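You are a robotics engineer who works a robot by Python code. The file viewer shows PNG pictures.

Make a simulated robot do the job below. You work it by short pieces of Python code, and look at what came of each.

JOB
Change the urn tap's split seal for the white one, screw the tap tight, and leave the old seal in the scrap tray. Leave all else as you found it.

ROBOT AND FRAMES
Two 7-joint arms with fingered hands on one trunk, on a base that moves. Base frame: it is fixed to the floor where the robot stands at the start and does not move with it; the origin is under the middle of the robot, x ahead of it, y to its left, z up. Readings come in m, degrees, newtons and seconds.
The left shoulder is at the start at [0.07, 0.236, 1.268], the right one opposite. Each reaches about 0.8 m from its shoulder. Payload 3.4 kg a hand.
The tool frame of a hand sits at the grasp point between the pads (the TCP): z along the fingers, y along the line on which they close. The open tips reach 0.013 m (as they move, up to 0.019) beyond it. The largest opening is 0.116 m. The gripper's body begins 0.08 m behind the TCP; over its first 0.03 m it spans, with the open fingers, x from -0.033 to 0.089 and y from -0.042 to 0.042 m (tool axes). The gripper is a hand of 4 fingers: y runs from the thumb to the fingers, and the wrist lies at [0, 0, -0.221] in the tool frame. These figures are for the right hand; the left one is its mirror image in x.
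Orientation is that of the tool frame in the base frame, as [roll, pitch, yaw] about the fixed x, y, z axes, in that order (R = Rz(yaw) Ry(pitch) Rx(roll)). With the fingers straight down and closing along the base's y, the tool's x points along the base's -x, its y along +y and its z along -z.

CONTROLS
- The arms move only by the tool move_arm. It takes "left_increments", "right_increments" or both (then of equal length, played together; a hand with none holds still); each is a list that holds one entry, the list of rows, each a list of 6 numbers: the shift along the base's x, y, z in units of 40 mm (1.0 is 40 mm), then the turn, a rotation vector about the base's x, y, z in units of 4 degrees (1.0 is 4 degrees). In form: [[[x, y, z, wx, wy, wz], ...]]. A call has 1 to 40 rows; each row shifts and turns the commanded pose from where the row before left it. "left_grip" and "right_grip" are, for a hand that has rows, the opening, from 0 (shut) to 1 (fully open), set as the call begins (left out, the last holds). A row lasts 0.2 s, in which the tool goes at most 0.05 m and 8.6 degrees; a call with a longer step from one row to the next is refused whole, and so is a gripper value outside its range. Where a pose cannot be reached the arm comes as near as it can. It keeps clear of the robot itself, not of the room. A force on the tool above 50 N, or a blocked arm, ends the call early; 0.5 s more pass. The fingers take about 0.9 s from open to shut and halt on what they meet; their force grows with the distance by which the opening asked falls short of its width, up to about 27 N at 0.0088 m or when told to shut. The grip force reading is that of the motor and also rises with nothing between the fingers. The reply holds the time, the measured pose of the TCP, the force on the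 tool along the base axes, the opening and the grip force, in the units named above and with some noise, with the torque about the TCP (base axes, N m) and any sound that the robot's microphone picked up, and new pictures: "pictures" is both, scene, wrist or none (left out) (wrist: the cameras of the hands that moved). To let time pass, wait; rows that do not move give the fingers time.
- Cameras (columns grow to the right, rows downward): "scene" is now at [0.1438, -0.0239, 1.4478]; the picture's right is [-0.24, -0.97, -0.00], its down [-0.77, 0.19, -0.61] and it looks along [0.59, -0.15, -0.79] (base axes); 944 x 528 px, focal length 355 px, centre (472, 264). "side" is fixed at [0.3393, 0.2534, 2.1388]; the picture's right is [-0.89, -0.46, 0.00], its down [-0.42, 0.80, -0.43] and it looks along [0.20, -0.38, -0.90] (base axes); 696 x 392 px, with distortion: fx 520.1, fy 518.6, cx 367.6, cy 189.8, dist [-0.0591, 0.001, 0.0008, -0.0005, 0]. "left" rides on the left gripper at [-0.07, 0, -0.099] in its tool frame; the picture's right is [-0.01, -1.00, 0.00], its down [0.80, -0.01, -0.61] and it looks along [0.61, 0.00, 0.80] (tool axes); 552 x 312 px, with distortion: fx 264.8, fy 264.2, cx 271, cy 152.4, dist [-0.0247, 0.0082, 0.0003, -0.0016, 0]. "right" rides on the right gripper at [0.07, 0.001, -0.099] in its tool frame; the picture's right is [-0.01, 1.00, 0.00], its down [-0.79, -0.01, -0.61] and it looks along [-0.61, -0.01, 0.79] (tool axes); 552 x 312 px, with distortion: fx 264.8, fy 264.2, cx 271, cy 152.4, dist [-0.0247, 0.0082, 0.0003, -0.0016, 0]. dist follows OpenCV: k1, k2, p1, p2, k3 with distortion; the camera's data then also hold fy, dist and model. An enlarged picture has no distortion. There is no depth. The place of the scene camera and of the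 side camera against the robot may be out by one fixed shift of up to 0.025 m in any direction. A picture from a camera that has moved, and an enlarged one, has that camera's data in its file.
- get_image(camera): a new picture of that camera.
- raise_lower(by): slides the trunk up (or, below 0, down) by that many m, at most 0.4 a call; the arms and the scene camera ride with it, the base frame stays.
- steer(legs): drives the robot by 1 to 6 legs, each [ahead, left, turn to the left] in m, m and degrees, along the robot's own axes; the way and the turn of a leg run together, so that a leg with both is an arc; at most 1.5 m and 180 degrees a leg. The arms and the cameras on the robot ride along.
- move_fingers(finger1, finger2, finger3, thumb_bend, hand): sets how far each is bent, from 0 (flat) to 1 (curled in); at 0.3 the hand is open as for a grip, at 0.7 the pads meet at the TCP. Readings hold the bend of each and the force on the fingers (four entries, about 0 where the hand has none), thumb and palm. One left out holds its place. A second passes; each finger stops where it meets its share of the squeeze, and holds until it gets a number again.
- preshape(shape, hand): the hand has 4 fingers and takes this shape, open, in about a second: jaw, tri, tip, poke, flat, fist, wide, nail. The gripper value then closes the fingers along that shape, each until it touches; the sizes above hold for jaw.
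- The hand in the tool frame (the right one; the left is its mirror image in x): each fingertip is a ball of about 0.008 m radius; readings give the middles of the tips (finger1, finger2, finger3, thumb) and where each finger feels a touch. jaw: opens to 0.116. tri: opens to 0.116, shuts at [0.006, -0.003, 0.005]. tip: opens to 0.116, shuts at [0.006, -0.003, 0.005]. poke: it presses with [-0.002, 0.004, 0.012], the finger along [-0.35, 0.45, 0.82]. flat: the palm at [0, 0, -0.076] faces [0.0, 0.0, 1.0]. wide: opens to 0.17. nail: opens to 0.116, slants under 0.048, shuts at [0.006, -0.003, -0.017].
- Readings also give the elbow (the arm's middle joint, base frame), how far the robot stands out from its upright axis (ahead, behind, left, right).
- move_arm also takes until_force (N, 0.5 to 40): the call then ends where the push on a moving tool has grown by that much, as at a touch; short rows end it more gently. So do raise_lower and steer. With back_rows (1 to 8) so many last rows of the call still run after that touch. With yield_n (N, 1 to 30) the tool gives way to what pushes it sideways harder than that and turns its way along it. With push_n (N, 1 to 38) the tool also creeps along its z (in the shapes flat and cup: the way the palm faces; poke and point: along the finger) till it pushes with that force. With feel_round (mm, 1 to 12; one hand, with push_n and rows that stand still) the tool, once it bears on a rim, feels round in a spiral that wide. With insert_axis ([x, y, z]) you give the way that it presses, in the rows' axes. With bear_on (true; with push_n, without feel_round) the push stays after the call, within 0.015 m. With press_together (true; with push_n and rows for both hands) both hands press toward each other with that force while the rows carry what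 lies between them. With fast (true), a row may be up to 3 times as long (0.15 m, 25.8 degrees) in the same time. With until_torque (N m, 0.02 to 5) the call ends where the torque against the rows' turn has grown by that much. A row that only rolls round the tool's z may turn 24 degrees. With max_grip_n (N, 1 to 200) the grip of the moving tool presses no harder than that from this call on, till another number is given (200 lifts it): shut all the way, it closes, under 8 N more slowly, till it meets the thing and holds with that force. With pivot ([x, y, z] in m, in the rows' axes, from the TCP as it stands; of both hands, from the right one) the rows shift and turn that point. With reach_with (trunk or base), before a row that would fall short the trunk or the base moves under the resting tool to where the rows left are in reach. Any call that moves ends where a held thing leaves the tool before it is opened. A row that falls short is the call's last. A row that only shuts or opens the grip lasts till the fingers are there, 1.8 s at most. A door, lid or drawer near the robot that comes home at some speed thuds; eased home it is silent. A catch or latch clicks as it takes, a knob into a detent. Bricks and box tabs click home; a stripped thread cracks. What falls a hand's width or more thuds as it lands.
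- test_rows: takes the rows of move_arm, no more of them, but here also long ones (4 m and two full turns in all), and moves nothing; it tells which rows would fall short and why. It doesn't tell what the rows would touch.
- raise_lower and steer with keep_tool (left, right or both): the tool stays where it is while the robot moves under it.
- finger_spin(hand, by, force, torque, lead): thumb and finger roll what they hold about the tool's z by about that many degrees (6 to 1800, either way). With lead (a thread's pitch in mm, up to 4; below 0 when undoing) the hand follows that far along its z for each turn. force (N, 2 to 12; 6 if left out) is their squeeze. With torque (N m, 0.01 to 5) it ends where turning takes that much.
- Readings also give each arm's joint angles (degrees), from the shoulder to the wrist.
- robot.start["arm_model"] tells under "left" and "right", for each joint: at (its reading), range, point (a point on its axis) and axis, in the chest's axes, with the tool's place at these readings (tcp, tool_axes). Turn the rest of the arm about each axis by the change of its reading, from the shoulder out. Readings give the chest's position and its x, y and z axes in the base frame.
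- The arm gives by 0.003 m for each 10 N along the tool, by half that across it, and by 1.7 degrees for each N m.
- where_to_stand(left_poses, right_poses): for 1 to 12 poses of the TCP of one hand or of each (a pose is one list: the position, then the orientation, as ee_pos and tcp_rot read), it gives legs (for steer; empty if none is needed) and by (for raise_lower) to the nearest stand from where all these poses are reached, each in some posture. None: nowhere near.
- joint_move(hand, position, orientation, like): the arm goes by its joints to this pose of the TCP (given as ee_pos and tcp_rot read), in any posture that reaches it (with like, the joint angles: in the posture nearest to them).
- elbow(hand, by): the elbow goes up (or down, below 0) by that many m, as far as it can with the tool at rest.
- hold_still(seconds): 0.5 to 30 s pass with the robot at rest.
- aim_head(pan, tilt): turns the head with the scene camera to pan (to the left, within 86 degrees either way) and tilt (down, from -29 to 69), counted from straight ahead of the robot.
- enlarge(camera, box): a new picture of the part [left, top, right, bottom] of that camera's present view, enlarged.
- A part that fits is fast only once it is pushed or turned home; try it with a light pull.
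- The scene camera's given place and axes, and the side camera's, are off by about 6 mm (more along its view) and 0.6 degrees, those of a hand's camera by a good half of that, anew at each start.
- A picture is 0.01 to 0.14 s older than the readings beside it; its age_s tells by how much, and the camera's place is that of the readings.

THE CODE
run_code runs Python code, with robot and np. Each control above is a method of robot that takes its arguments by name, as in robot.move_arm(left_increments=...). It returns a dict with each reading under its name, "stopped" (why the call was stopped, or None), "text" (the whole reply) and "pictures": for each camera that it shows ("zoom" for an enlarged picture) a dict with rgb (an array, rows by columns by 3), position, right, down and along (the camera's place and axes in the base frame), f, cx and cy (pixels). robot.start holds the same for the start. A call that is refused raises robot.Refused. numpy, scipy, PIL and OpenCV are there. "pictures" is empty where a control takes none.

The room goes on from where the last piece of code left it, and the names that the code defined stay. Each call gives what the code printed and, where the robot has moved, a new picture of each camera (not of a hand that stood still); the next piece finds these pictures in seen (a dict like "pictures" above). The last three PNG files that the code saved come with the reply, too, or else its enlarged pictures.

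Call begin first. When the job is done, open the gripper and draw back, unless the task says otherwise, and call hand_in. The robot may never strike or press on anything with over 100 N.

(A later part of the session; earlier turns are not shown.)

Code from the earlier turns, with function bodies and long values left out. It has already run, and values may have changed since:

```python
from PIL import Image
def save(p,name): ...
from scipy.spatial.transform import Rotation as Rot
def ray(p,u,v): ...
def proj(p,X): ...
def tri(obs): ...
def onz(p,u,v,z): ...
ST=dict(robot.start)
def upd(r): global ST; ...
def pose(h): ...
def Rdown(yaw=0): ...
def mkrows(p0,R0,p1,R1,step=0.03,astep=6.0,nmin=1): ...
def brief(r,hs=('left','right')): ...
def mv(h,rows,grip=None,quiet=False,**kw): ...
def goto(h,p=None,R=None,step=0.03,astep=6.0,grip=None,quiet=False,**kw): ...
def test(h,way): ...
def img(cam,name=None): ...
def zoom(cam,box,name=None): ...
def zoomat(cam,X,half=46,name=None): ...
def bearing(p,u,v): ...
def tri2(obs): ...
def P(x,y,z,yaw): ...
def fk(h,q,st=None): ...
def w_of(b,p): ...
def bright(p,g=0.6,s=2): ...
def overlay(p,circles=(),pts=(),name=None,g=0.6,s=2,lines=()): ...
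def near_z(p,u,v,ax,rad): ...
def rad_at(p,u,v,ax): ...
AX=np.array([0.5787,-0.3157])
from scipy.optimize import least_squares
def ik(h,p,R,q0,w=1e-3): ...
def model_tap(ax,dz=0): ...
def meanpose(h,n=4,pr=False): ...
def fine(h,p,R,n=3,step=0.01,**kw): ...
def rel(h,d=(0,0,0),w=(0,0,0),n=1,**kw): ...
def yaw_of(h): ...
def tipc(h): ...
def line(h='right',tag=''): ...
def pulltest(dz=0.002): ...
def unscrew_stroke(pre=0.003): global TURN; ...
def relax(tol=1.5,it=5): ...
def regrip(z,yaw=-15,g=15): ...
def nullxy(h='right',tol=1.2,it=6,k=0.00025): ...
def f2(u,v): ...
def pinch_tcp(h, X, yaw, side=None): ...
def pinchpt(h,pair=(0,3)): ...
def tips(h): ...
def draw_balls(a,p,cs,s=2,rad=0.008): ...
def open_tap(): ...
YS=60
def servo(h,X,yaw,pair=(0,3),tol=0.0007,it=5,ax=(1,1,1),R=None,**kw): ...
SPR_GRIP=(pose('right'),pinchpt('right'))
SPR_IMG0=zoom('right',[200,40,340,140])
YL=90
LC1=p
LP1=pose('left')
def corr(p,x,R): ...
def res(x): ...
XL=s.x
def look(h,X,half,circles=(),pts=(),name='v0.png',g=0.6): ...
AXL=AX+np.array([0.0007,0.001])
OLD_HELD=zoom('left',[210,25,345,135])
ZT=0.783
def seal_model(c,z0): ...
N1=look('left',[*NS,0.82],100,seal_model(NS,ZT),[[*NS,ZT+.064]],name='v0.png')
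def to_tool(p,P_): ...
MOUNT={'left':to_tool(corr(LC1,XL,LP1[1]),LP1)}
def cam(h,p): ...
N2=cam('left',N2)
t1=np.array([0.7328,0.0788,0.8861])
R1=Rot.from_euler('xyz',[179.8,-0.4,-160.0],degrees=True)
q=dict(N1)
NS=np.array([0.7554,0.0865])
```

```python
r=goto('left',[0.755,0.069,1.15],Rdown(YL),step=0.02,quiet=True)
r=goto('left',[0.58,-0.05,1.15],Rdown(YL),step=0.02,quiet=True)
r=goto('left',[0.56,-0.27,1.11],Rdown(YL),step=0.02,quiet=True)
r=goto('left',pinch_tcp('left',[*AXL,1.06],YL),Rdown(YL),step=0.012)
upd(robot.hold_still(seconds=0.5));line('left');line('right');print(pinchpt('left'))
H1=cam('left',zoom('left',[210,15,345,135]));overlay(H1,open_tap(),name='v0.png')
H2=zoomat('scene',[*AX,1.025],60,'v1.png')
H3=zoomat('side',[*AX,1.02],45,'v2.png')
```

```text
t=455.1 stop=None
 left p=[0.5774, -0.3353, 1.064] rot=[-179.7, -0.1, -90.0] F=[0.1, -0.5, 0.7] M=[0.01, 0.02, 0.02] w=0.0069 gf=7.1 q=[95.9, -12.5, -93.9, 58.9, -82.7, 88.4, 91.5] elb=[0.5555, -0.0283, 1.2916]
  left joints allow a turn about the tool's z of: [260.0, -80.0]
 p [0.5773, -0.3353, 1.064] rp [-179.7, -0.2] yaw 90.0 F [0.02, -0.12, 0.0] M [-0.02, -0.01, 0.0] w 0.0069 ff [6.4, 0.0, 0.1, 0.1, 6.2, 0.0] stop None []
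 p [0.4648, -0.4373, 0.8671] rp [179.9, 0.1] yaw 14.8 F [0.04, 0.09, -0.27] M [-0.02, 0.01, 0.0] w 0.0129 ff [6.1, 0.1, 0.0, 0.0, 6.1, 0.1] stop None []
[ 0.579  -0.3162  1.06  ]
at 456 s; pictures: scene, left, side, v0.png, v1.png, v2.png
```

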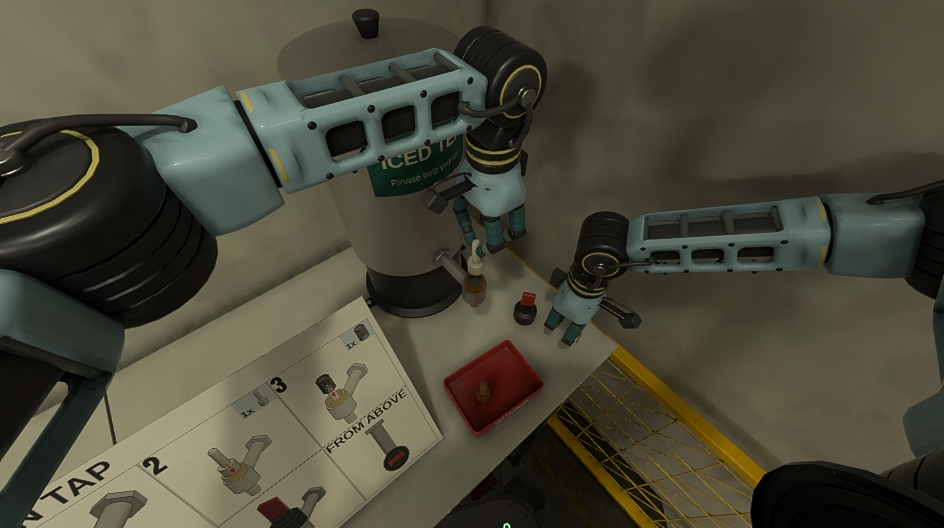

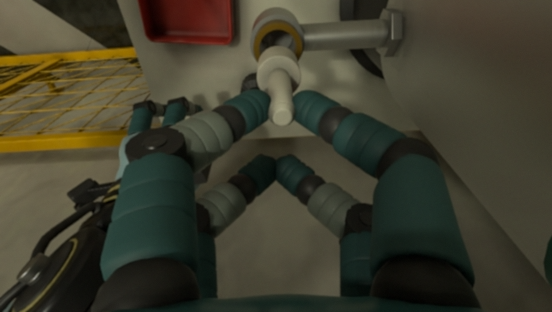

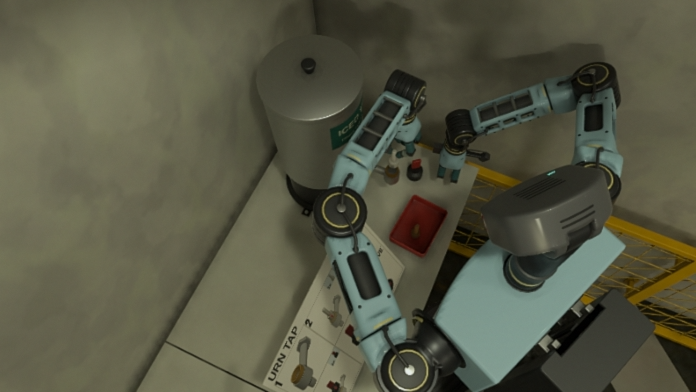

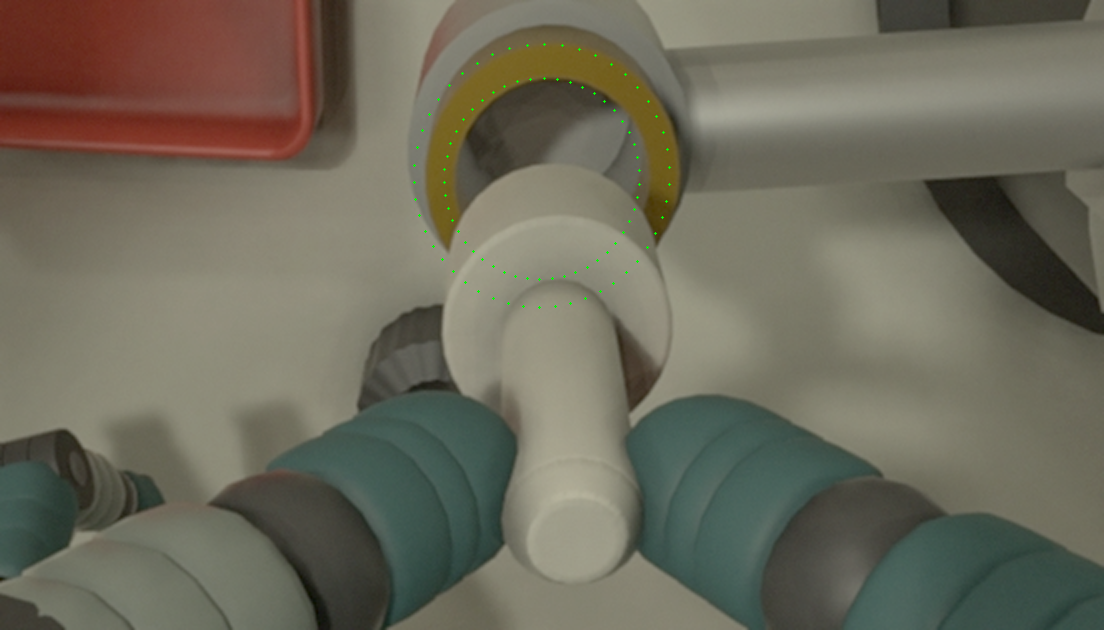

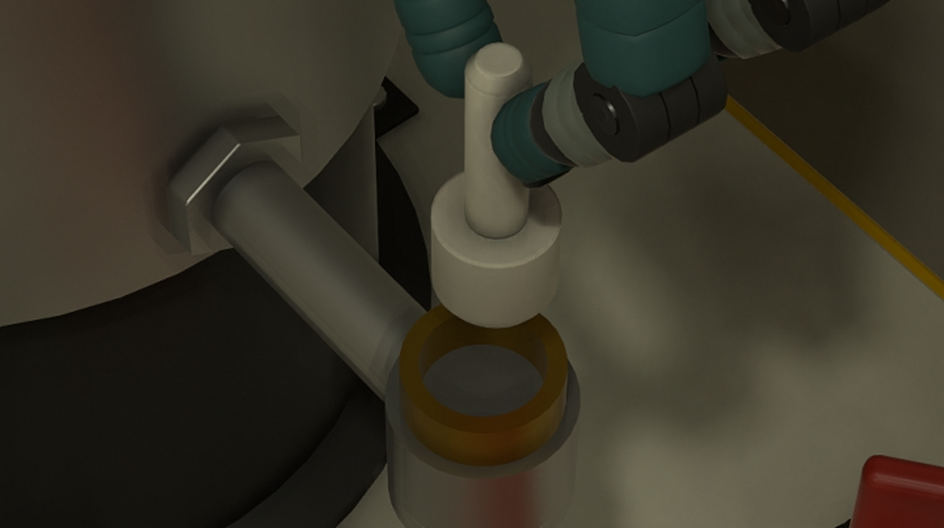

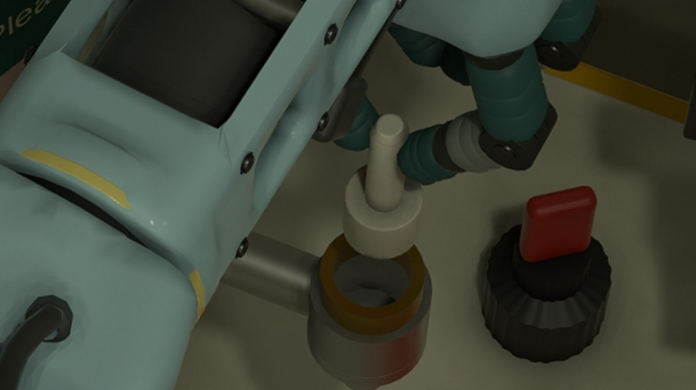

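```python
def fitcircle(p,ps,z,rad,c0,s=2):
    g=(lambda u,v:f2(u,v)) if s==2 else (lambda u,v:(u,v))
    X=np.array([onz(p,*g(u,v),z)[:2] for u,v in ps])
    r=least_squares(lambda c:np.linalg.norm(X-c,axis=1)-rad,c0);return r.x,np.round(r.fun*1000,2)
pz=pinchpt('left')[2]
top=onz(H1,*f2(575,537),pz+0.0095)
cupt=fitcircle(H1,[(442,325),(557,215),(672,325),(475,247),(640,250)],pz+0.0095-0.045,.012,AX)
cupb=fitcircle(H1,[(555,164),(490,187),(620,188)],pz+0.0095-0.0635,.012,AX)
col=fitcircle(H1,[(425,175),(553,42),(682,175),(465,80),(643,80)],.977,.017,AX)
print(top,cupt,cupb,col)
# scene view: bearings
for nm,(u,v) in dict(top=(498,58),cup=(496,216),collar=(483,366),body=(482,400)).items():
    o,d=bearing(H2,u,v);e=AX-o;print(nm,(e[0]*d[1]-e[1]*d[0])*1000)
for nm,(u,v) in dict(top=(390,126),cup=(383,198),collar=(373,271)).items():
    o,d=bearing(H3,u,v);e=AX-o;print('side',nm,(e[0]*d[1]-e[1]*d[0])*1000)
print(bearing(H2,490,200)[1],bearing(H3,380,200)[1])
```

```text
[ 0.5793 -0.3156  1.0695] (array([ 0.5792, -0.3166]), array([ 0.14, -0.06,  0.32,  0.16, -0.1 ])) (array([ 0.5794, -0.317 ]), array([ 0.03, -0.02, -0.02])) (array([ 0.5803, -0.3155]), array([ 0.05,  0.04,  0.15,  0.04, -0.11]))
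top -4.240520010127119
cup -4.249844231730776
collar -2.047540333859871
body -1.8970424811510234
side top -11.924840934241926
side cup -11.844905433154834
side collar -10.810709470341017
[ 0.8066 -0.591 ] [ 0.3713 -0.9285]
at 456 s; pictures: none, as the robot has not moved
```

```python
TG=np.array([0.5797,-0.3143])
servo('left',[*TG,1.035],YL,until_force=2,tol=0.0006)
pz=pinchpt('left')[2]
H1=cam('left',zoom('left',[210,15,345,135]));overlay(H1,[([*col[0],.977],.017),([*col[0],.977],.013)],name='v0.png')
H2=zoomat('scene',[*AX,1.01],45,'v1.png')
H3=zoomat('side',[*AX,1.01],35,'v2.png')
```

```text
pinch at [ 0.5798 -0.314   1.0351] err [-0.0001 -0.0003 -0.0001] rot [-179.7, -0.2, -90.0] F [-0.5, -0.1, 0.2]
at 459 s; pictures: scene, left, side, v0.png, v1.png, v2.png
```

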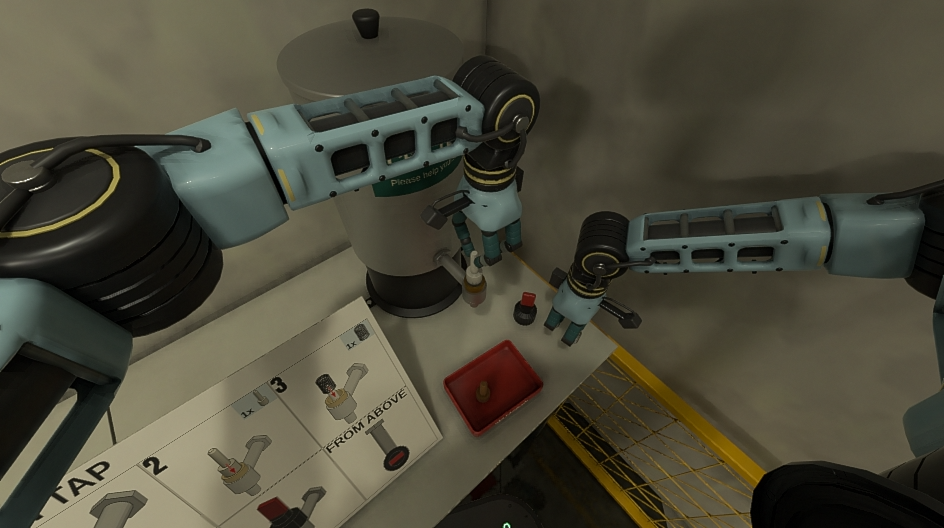

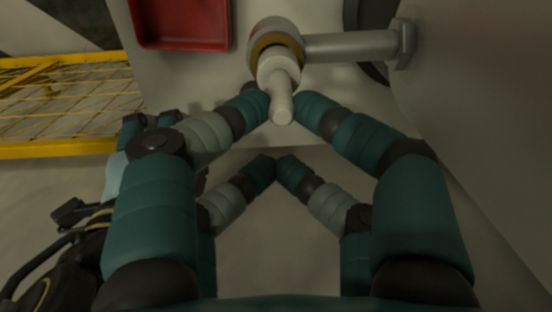

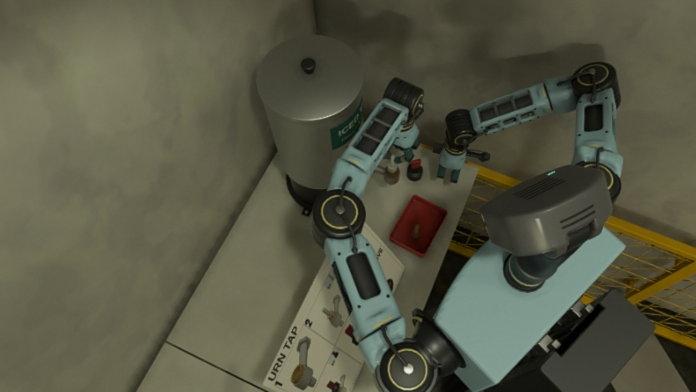

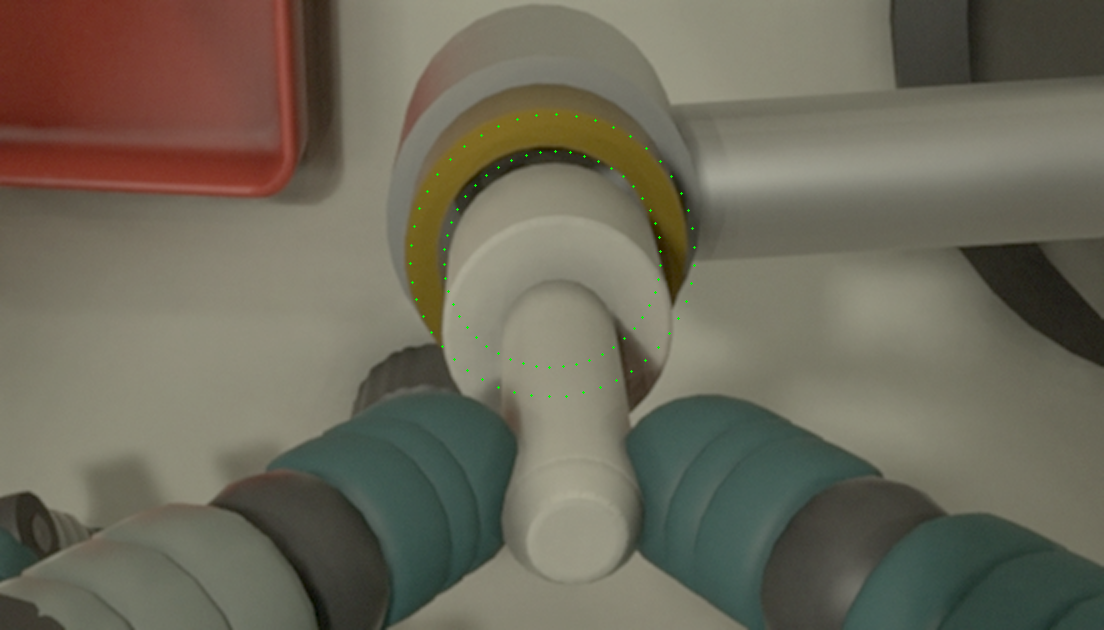

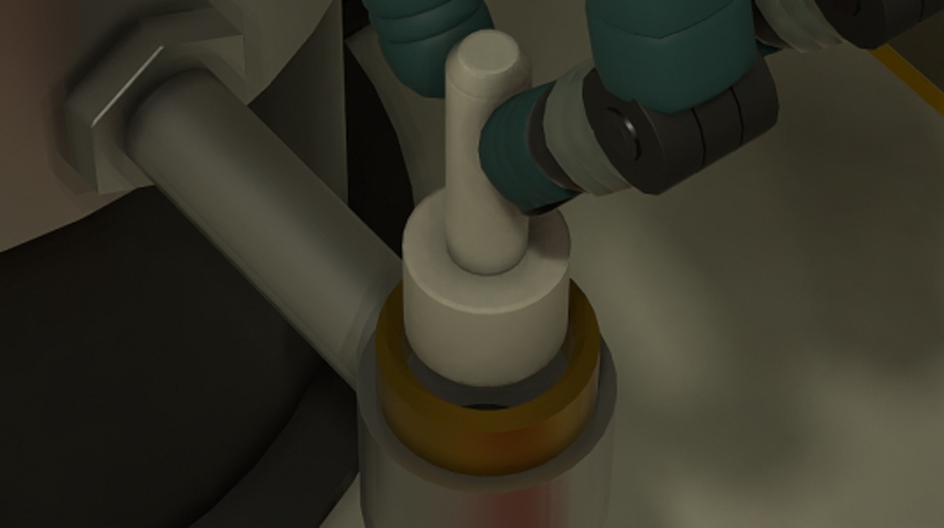

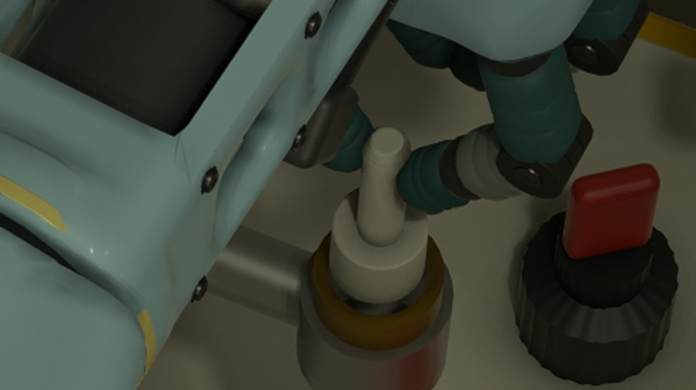

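```python
r=rel('left',d=(-0.0006,0,-0.002),n=2,quiet=True,until_force=2)
r=rel('left',d=(0,0,-0.010),n=10,quiet=True,until_force=2);upd(robot.hold_still(seconds=0.5));print(r['stopped']);line('left');print(pinchpt('left'))
H1=cam('left',zoom('left',[210,15,345,135]));overlay(H1,name='v0.png')
H2=zoomat('scene',[*AX,1.01],45,'v1.png')
```

```text
None
 p [0.5772, -0.3336, 1.0295] rp [-179.7, -0.2] yaw 90.0 F [-0.05, -0.03, -0.18] M [0.0, 0.03, 0.0] w 0.0078 ff [6.0, 0.0, 0.0, 0.0, 6.3, 0.1] stop None []
[ 0.5794 -0.3146  1.0254]
at 463 s; pictures: scene, left, side, v0.png, v1.png
```

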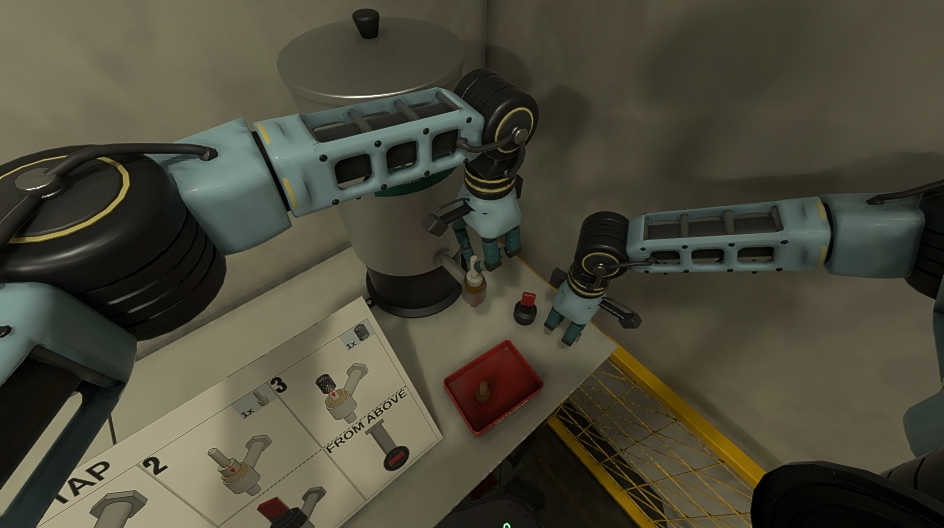

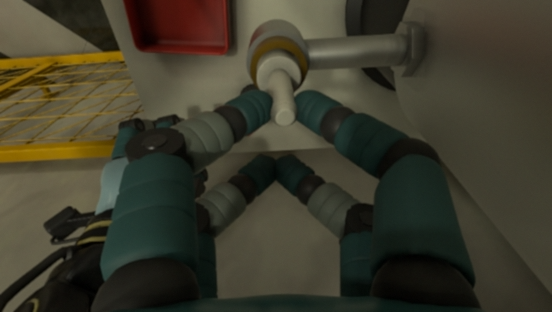

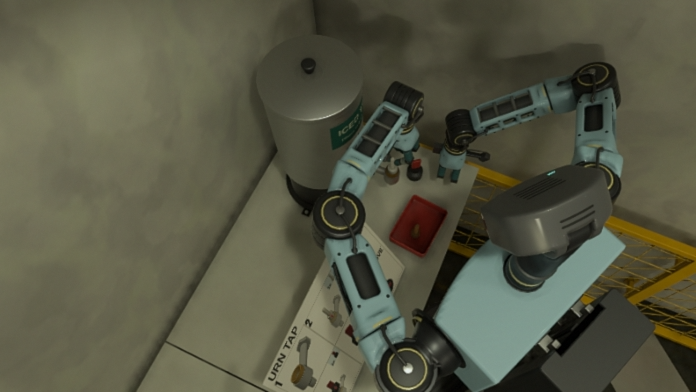

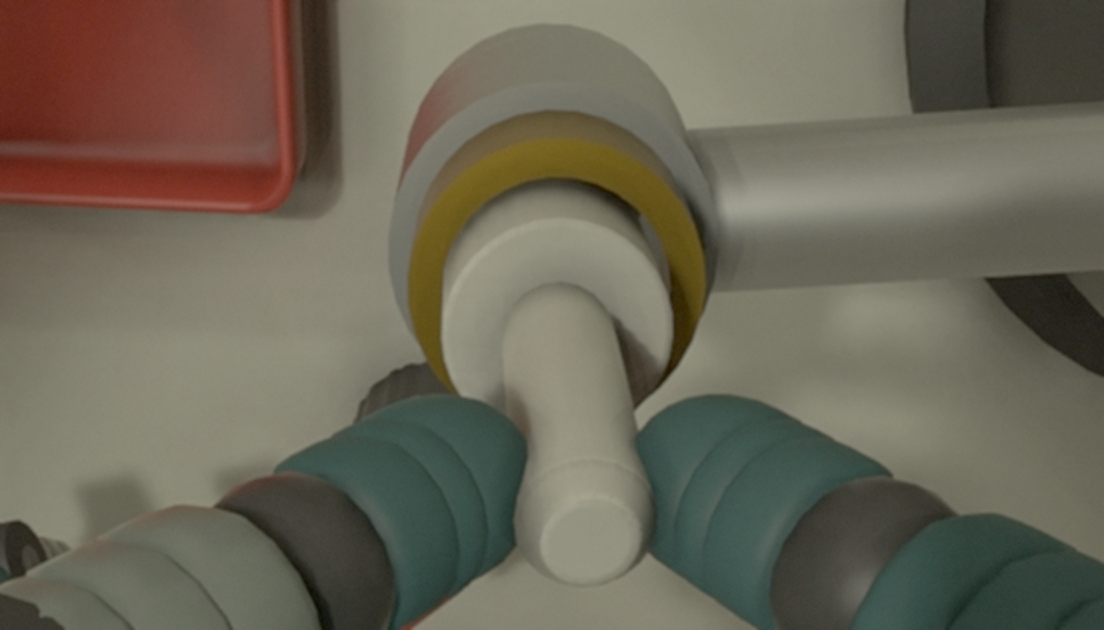

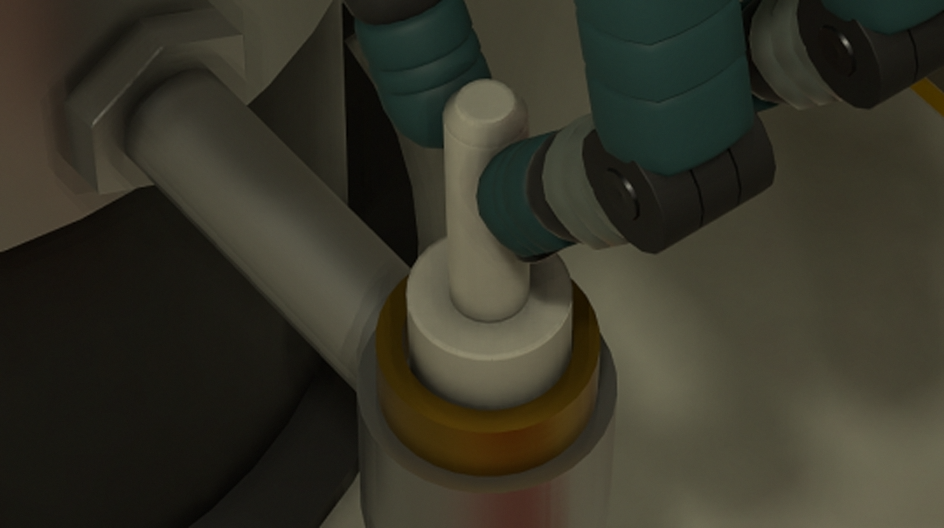

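```python
r=rel('left',d=(0,0,-0.020),n=16,quiet=True,until_force=2.5);upd(robot.hold_still(seconds=0.5));print(r['stopped']);line('left');print(pinchpt('left'))
if not r['stopped']:
    r=rel('left',d=(0,0,-0.014),n=16,quiet=True,until_force=2.0);upd(robot.hold_still(seconds=0.5));print(r['stopped']);line('left');print(pinchpt('left'))
H1=cam('left',zoom('left',[210,15,345,135]));overlay(H1,name='v0.png')
H2=zoomat('scene',[*AX,1.0],45,'v1.png')
```

```text
None
 p [0.5783, -0.3324, 1.0082] rp [-179.7, -0.2] yaw 90.0 F [0.0, -0.22, 0.0] M [-0.04, -0.02, 0.0] w 0.0073 ff [5.9, 0.0, 0.1, 0.0, 6.1, 0.0] stop None []
[ 0.5802 -0.3135  1.0046]
stopped in row 11 (left hand): the force on the tool changed by as much as was asked; the commanded pose now lies on the row's line, as far along as the tool got
 p [0.5788, -0.3333, 1.0009] rp [-179.7, -0.2] yaw 90.0 F [0.83, -0.21, 0.32] M [-0.01, 0.01, -0.02] w 0.0068 ff [6.2, 0.1, 0.0, 0.0, 6.2, 0.0] stop None []
[ 0.5807 -0.3144  0.9973]
at 470 s; pictures: scene, left, side, v0.png, v1.png
```

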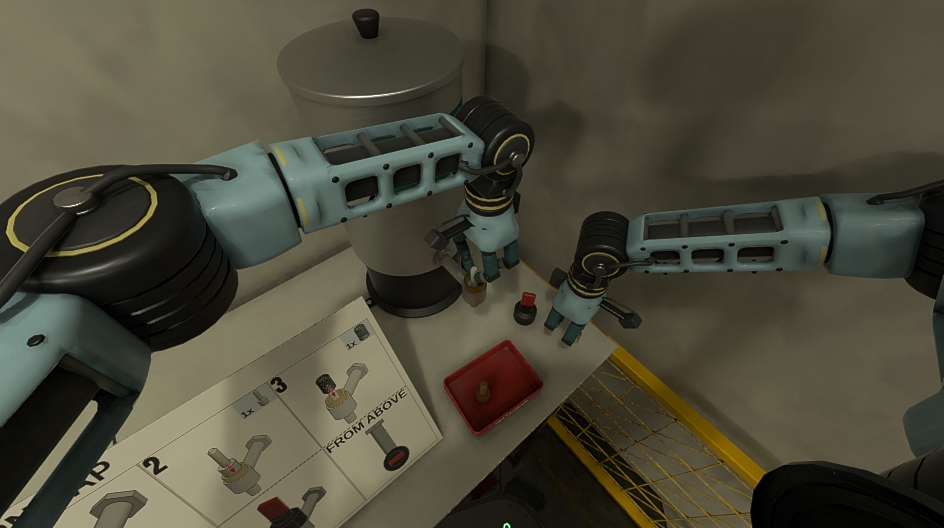

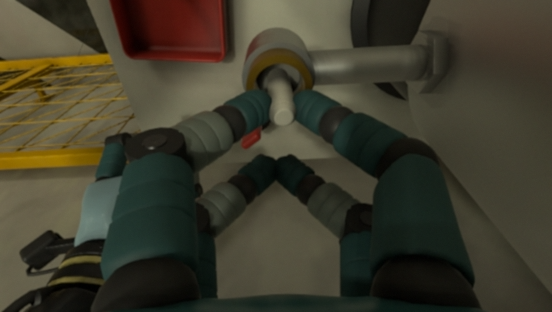

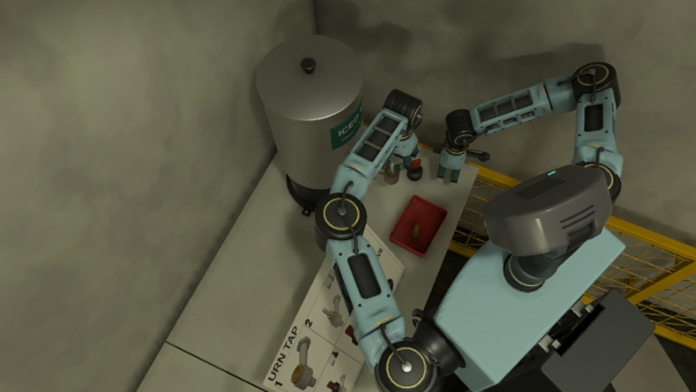

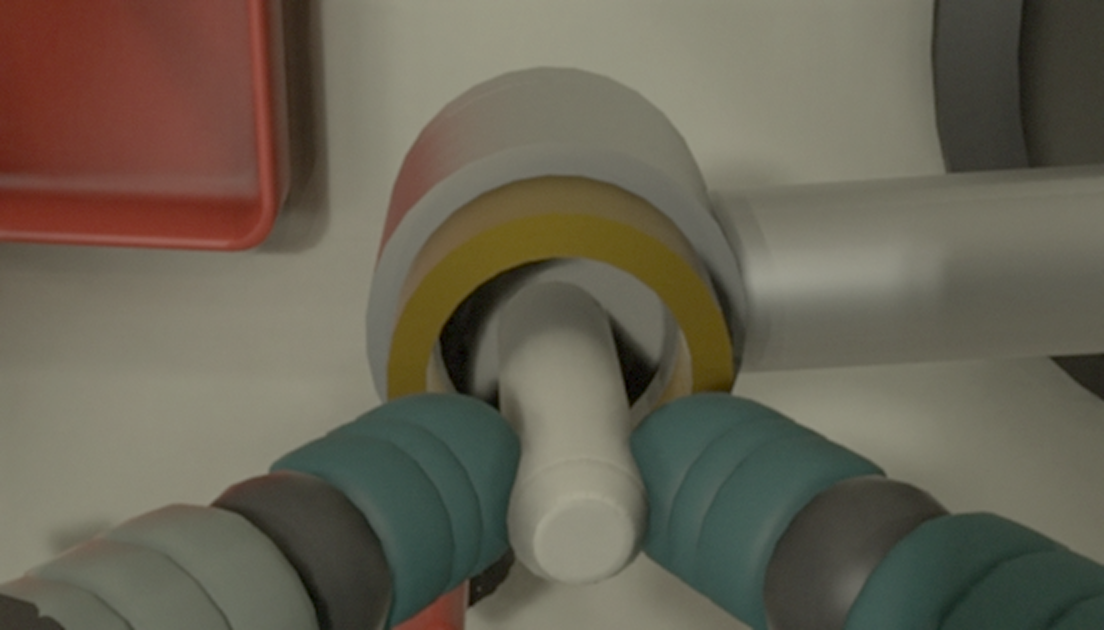

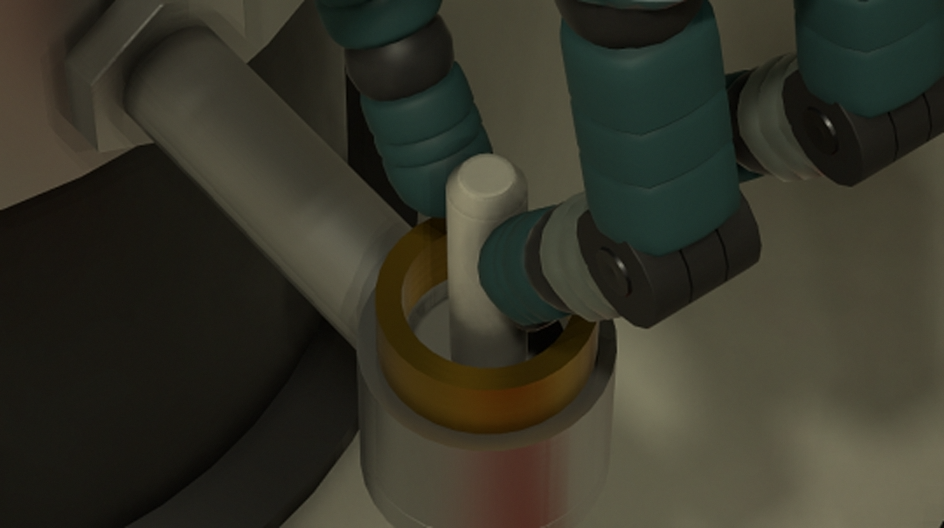

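```python
r=rel('left',d=(0,0,-0.003),n=6,quiet=True,until_force=3);upd(robot.hold_still(seconds=0.5));print(r['stopped']);line('left')
rel('left',n=2,grip=0.15,quiet=True);rel('left',n=1,grip=0.32,quiet=True);line('left')
rel('left',d=(0,0,0.025),n=6,quiet=True,until_force=3);upd(robot.hold_still(seconds=0.5))
p=look('left',[*AX,1.0],130,open_tap(),[[*AX,1.006]],name='v0.png')
rel('left',d=(0,0,0.06),n=5,quiet=True)
r=goto('left',[0.55,-0.25,1.14],Rdown(YL),step=0.025,quiet=True)
r=goto('left',[0.60,0.03,1.19],Rdown(YL),step=0.03)
H2=zoomat('scene',[*AX,0.995],45,'v1.png')
```

```text
stopped in row 5 (left hand): the force on the tool changed by as much as was asked; the commanded pose now lies on the row's line, as far along as the tool got
 p [0.577, -0.3341, 1.0006] rp [-179.7, -0.2] yaw 90.0 F [-0.41, 0.21, 1.23] M [0.04, -0.01, 0.01] w 0.0068 ff [6.5, 0.0, 0.0, 0.0, 6.2, 0.0] stop None []
 p [0.5782, -0.3333, 0.9999] rp [-179.7, -0.2] yaw 90.0 F [-0.04, 0.01, 0.28] M [0.03, 0.04, -0.01] w 0.0375 ff [0.0, 0.1, 0.0, 0.0, 0.1, 0.1] stop None []
t=482.0 stop=None
 left p=[0.6005, 0.0294, 1.1937] rot=[179.8, -0.3, -89.9] F=[-0.3, 0.7, 0.0] M=[0.04, -0.01, 0.01] w=0.0379 gf=0.2 q=[105.7, 63.9, -76.6, 124.9, -67.6, 107.6, 85.9] elb=[0.5506, 0.3151, 1.3151]
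  left joints allow a turn about the tool's z of: [260.0, -90.0]
at 482 s; pictures: scene, left, side, v0.png, v1.png
```

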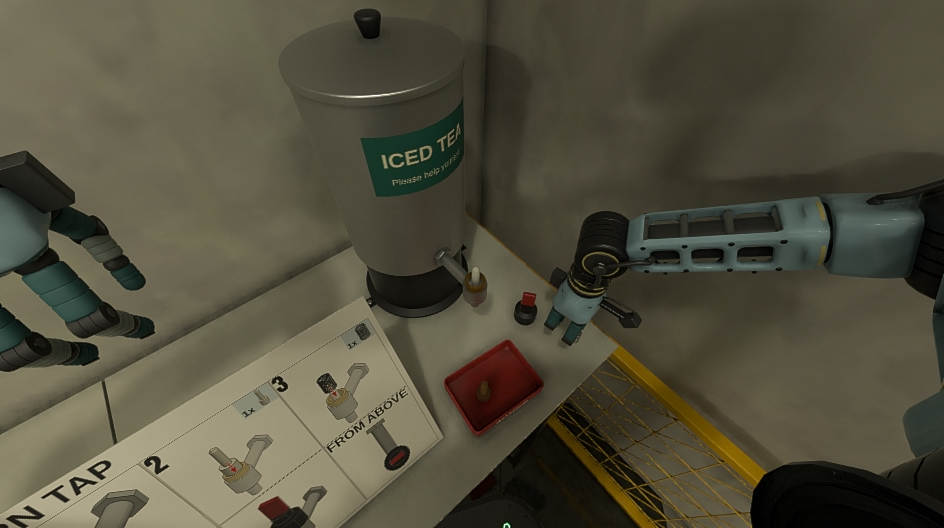

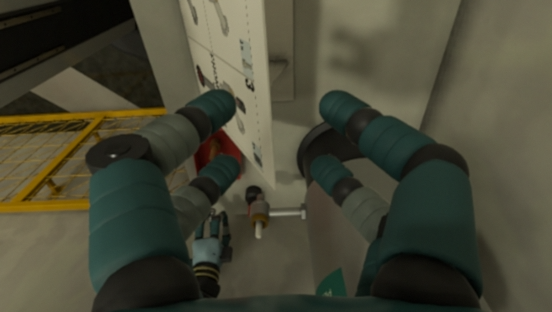

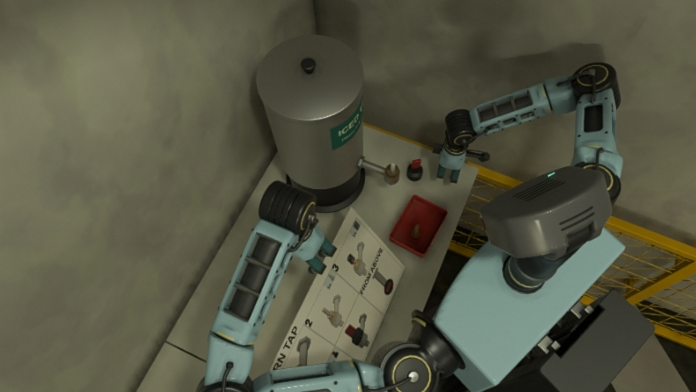

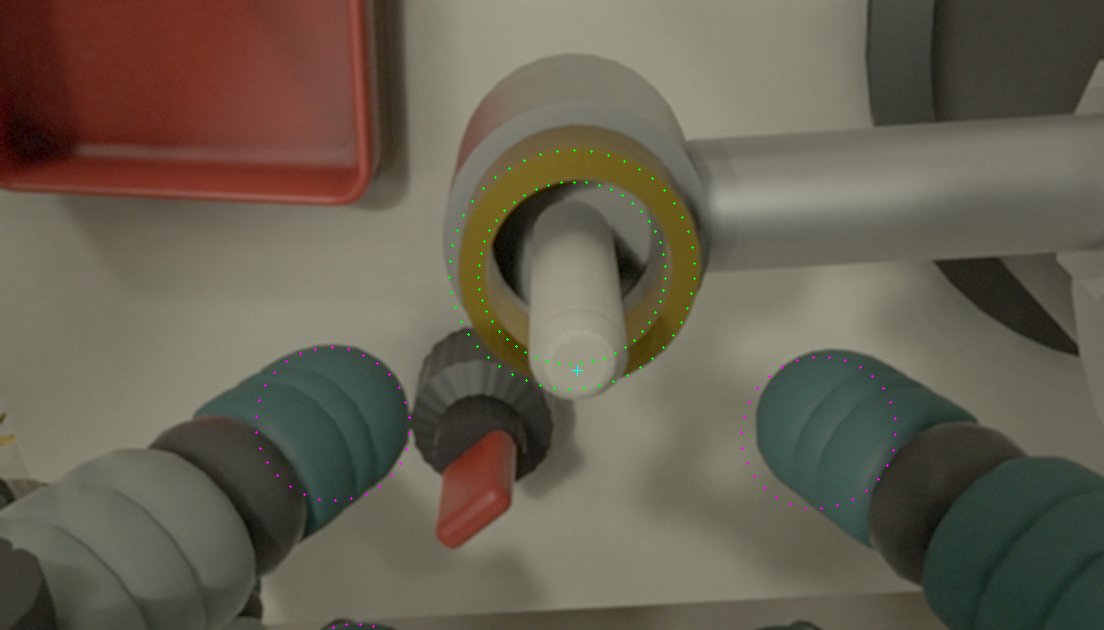

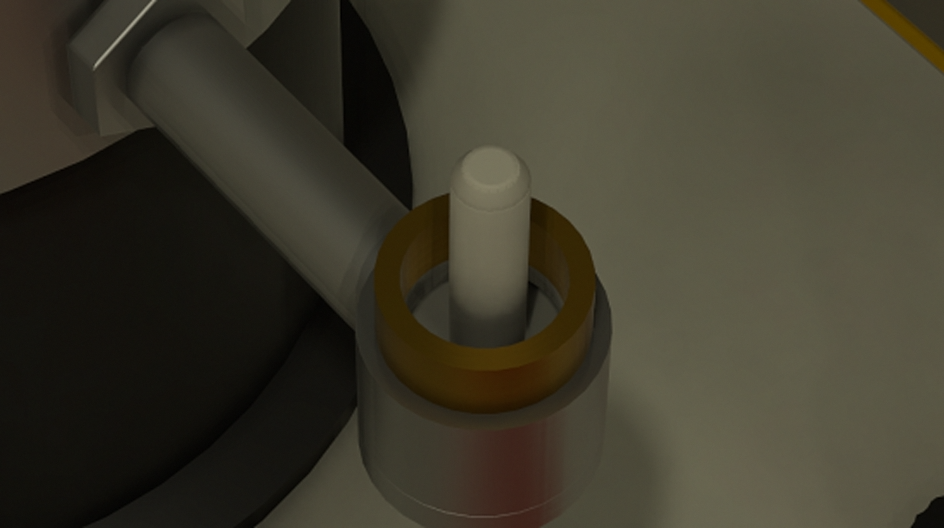

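```python
MOUNT['right']=None
_cam=cam
def cam(h,p): return _cam(h,p) if MOUNT[h] else p
r=goto('right',pinch_tcp('right',[0.455,-0.44,1.07],20),Rdown(20),step=0.015,astep=4,quiet=True)
r=goto('right',pinch_tcp('right',[*AX,1.07],YS),Rdown(YS),step=0.015,astep=4,quiet=True)
servo('right',[0.5797,-0.3158,1.048],YS,until_force=2,tol=0.0008);line()
S1=zoom('right',[200,40,340,140])
b=(bright(SPR_IMG0,s=2)*0.5+bright(S1,s=2)*0.5).astype(np.uint8);Image.fromarray(b).save('v2.png')
p=look('right',[*AX,1.02],130,open_tap(),[[*AX,1.006]],name='v0.png')
H3=zoomat('side',[*AX,1.01],35,'v1.png')
print(SPR_GRIP[1])
```

```text
pinch at [ 0.58   -0.3155  1.0489] err [-0.0003 -0.0003 -0.0009] rot [179.7, 0.1, -120.1] F [0.6, -0.1, -0.2]
 p [0.5884, -0.2983, 1.0528] rp [179.7, 0.1] yaw 59.9 F [0.6, -0.1, -0.2] M [0.01, 0.0, -0.04] w 0.0114 ff [5.6, 0.1, 0.0, 0.0, 5.6, 0.0] stop None []
[ 0.581  -0.3164  0.988 ]
at 495 s; pictures: scene, right, side, v2.png, v0.png, v1.png
```

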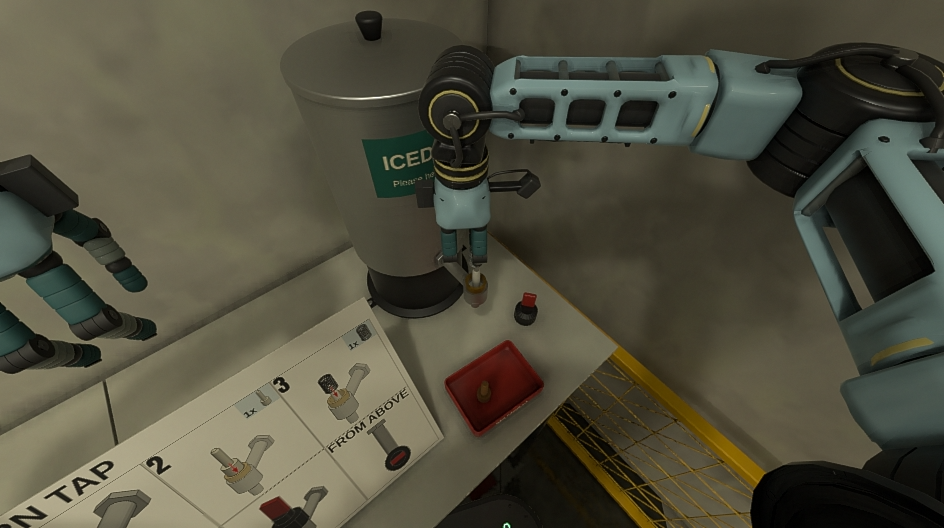

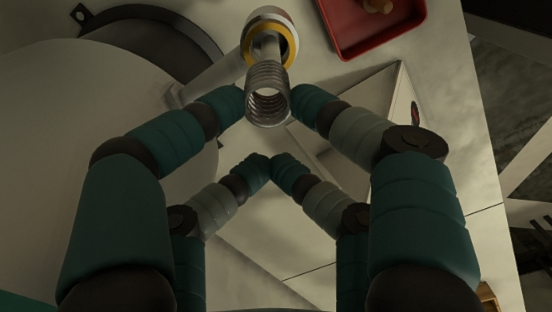

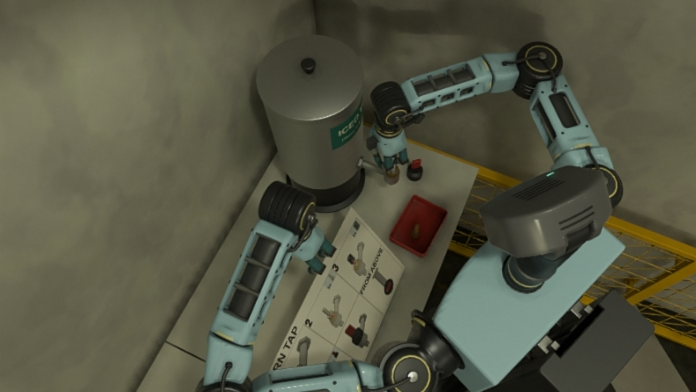

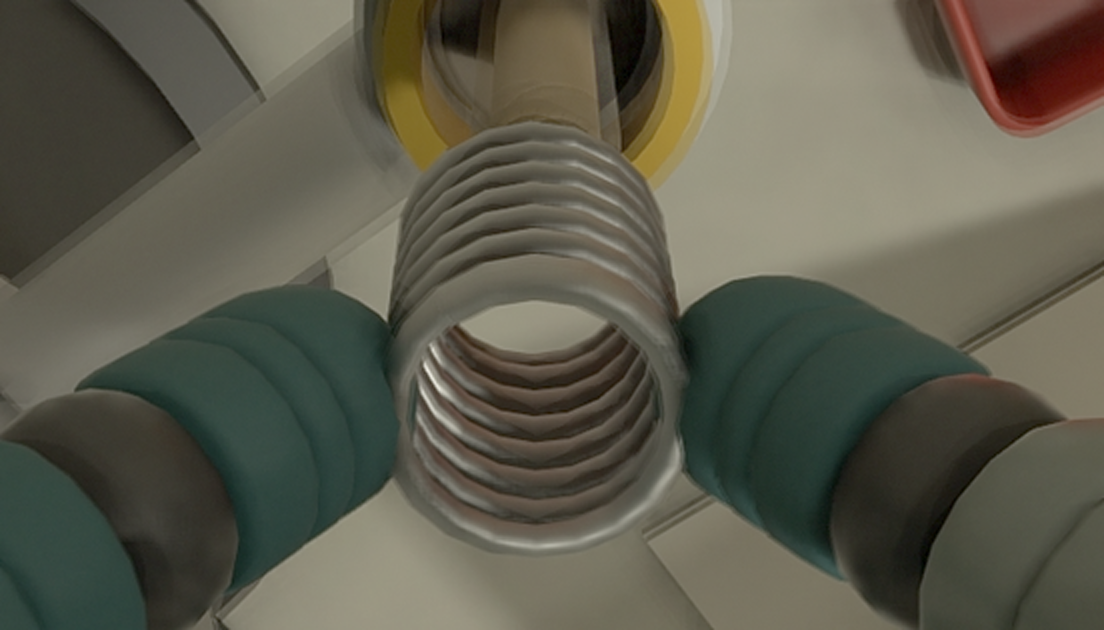

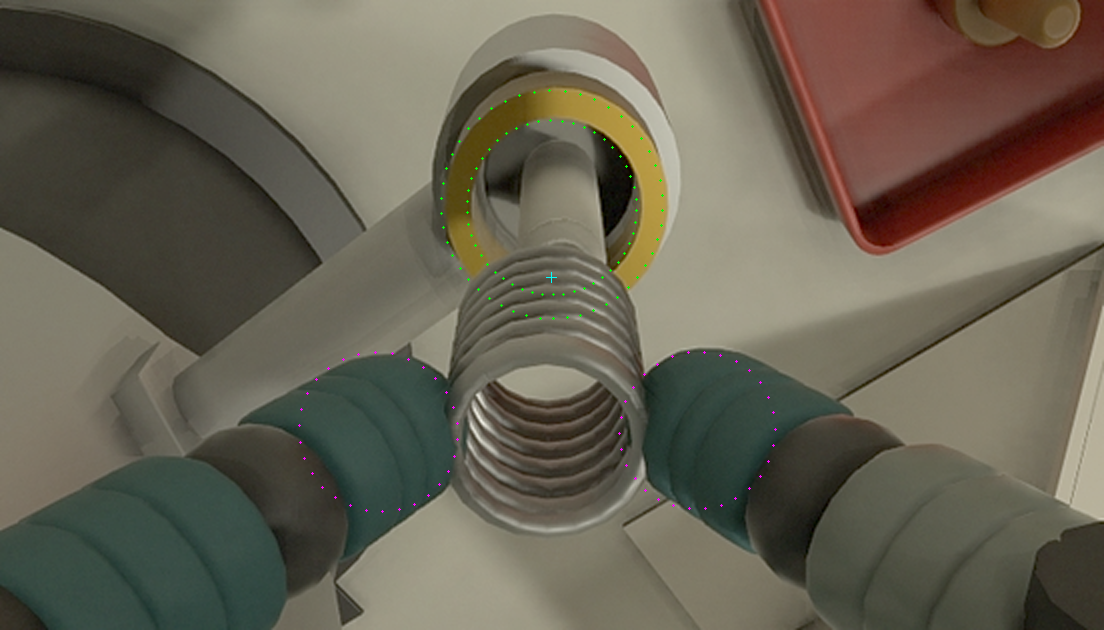

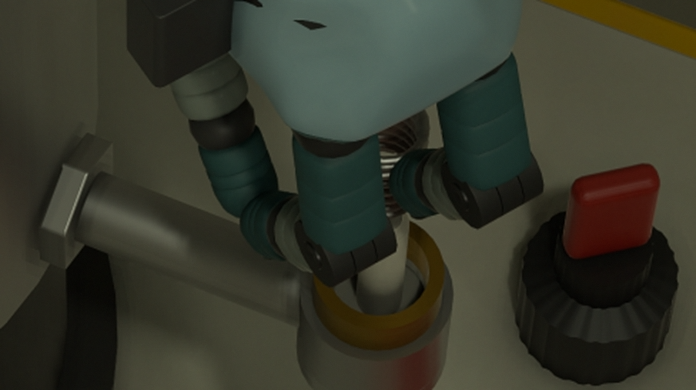

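```python
servo('right',[0.5785,-0.3147,1.038],YS,until_force=2,tol=0.0008)
p=look('right',[*AX,1.015],100,open_tap(),[[*AX,1.006]],name='v0.png')
r=rel('right',d=(0,0,-0.018),n=14,quiet=True,until_force=2);upd(robot.hold_still(seconds=0.5));print(r['stopped']);line();print(pinchpt('right'))
p=look('right',[*AX,1.0],100,open_tap(),[[*AX,1.006]],name='v1.png')
H2=zoomat('scene',[*AX,1.0],45,'v2.png')
```

```text
pinch at [ 0.5787 -0.3145  1.0381] err [-0.0002 -0.0002 -0.0001] rot [179.7, 0.1, -120.1] F [-0.2, -0.3, 0.3]
None
 p [0.5882, -0.2991, 1.0263] rp [179.7, 0.1] yaw 59.9 F [-0.03, -0.37, -0.03] M [-0.03, 0.0, -0.01] w 0.0124 ff [6.1, 0.1, 0.0, 0.0, 6.0, 0.0] stop None []
[ 0.5789 -0.3154  1.0215]
at 502 s; pictures: scene, right, side, v0.png, v1.png, v2.png
```

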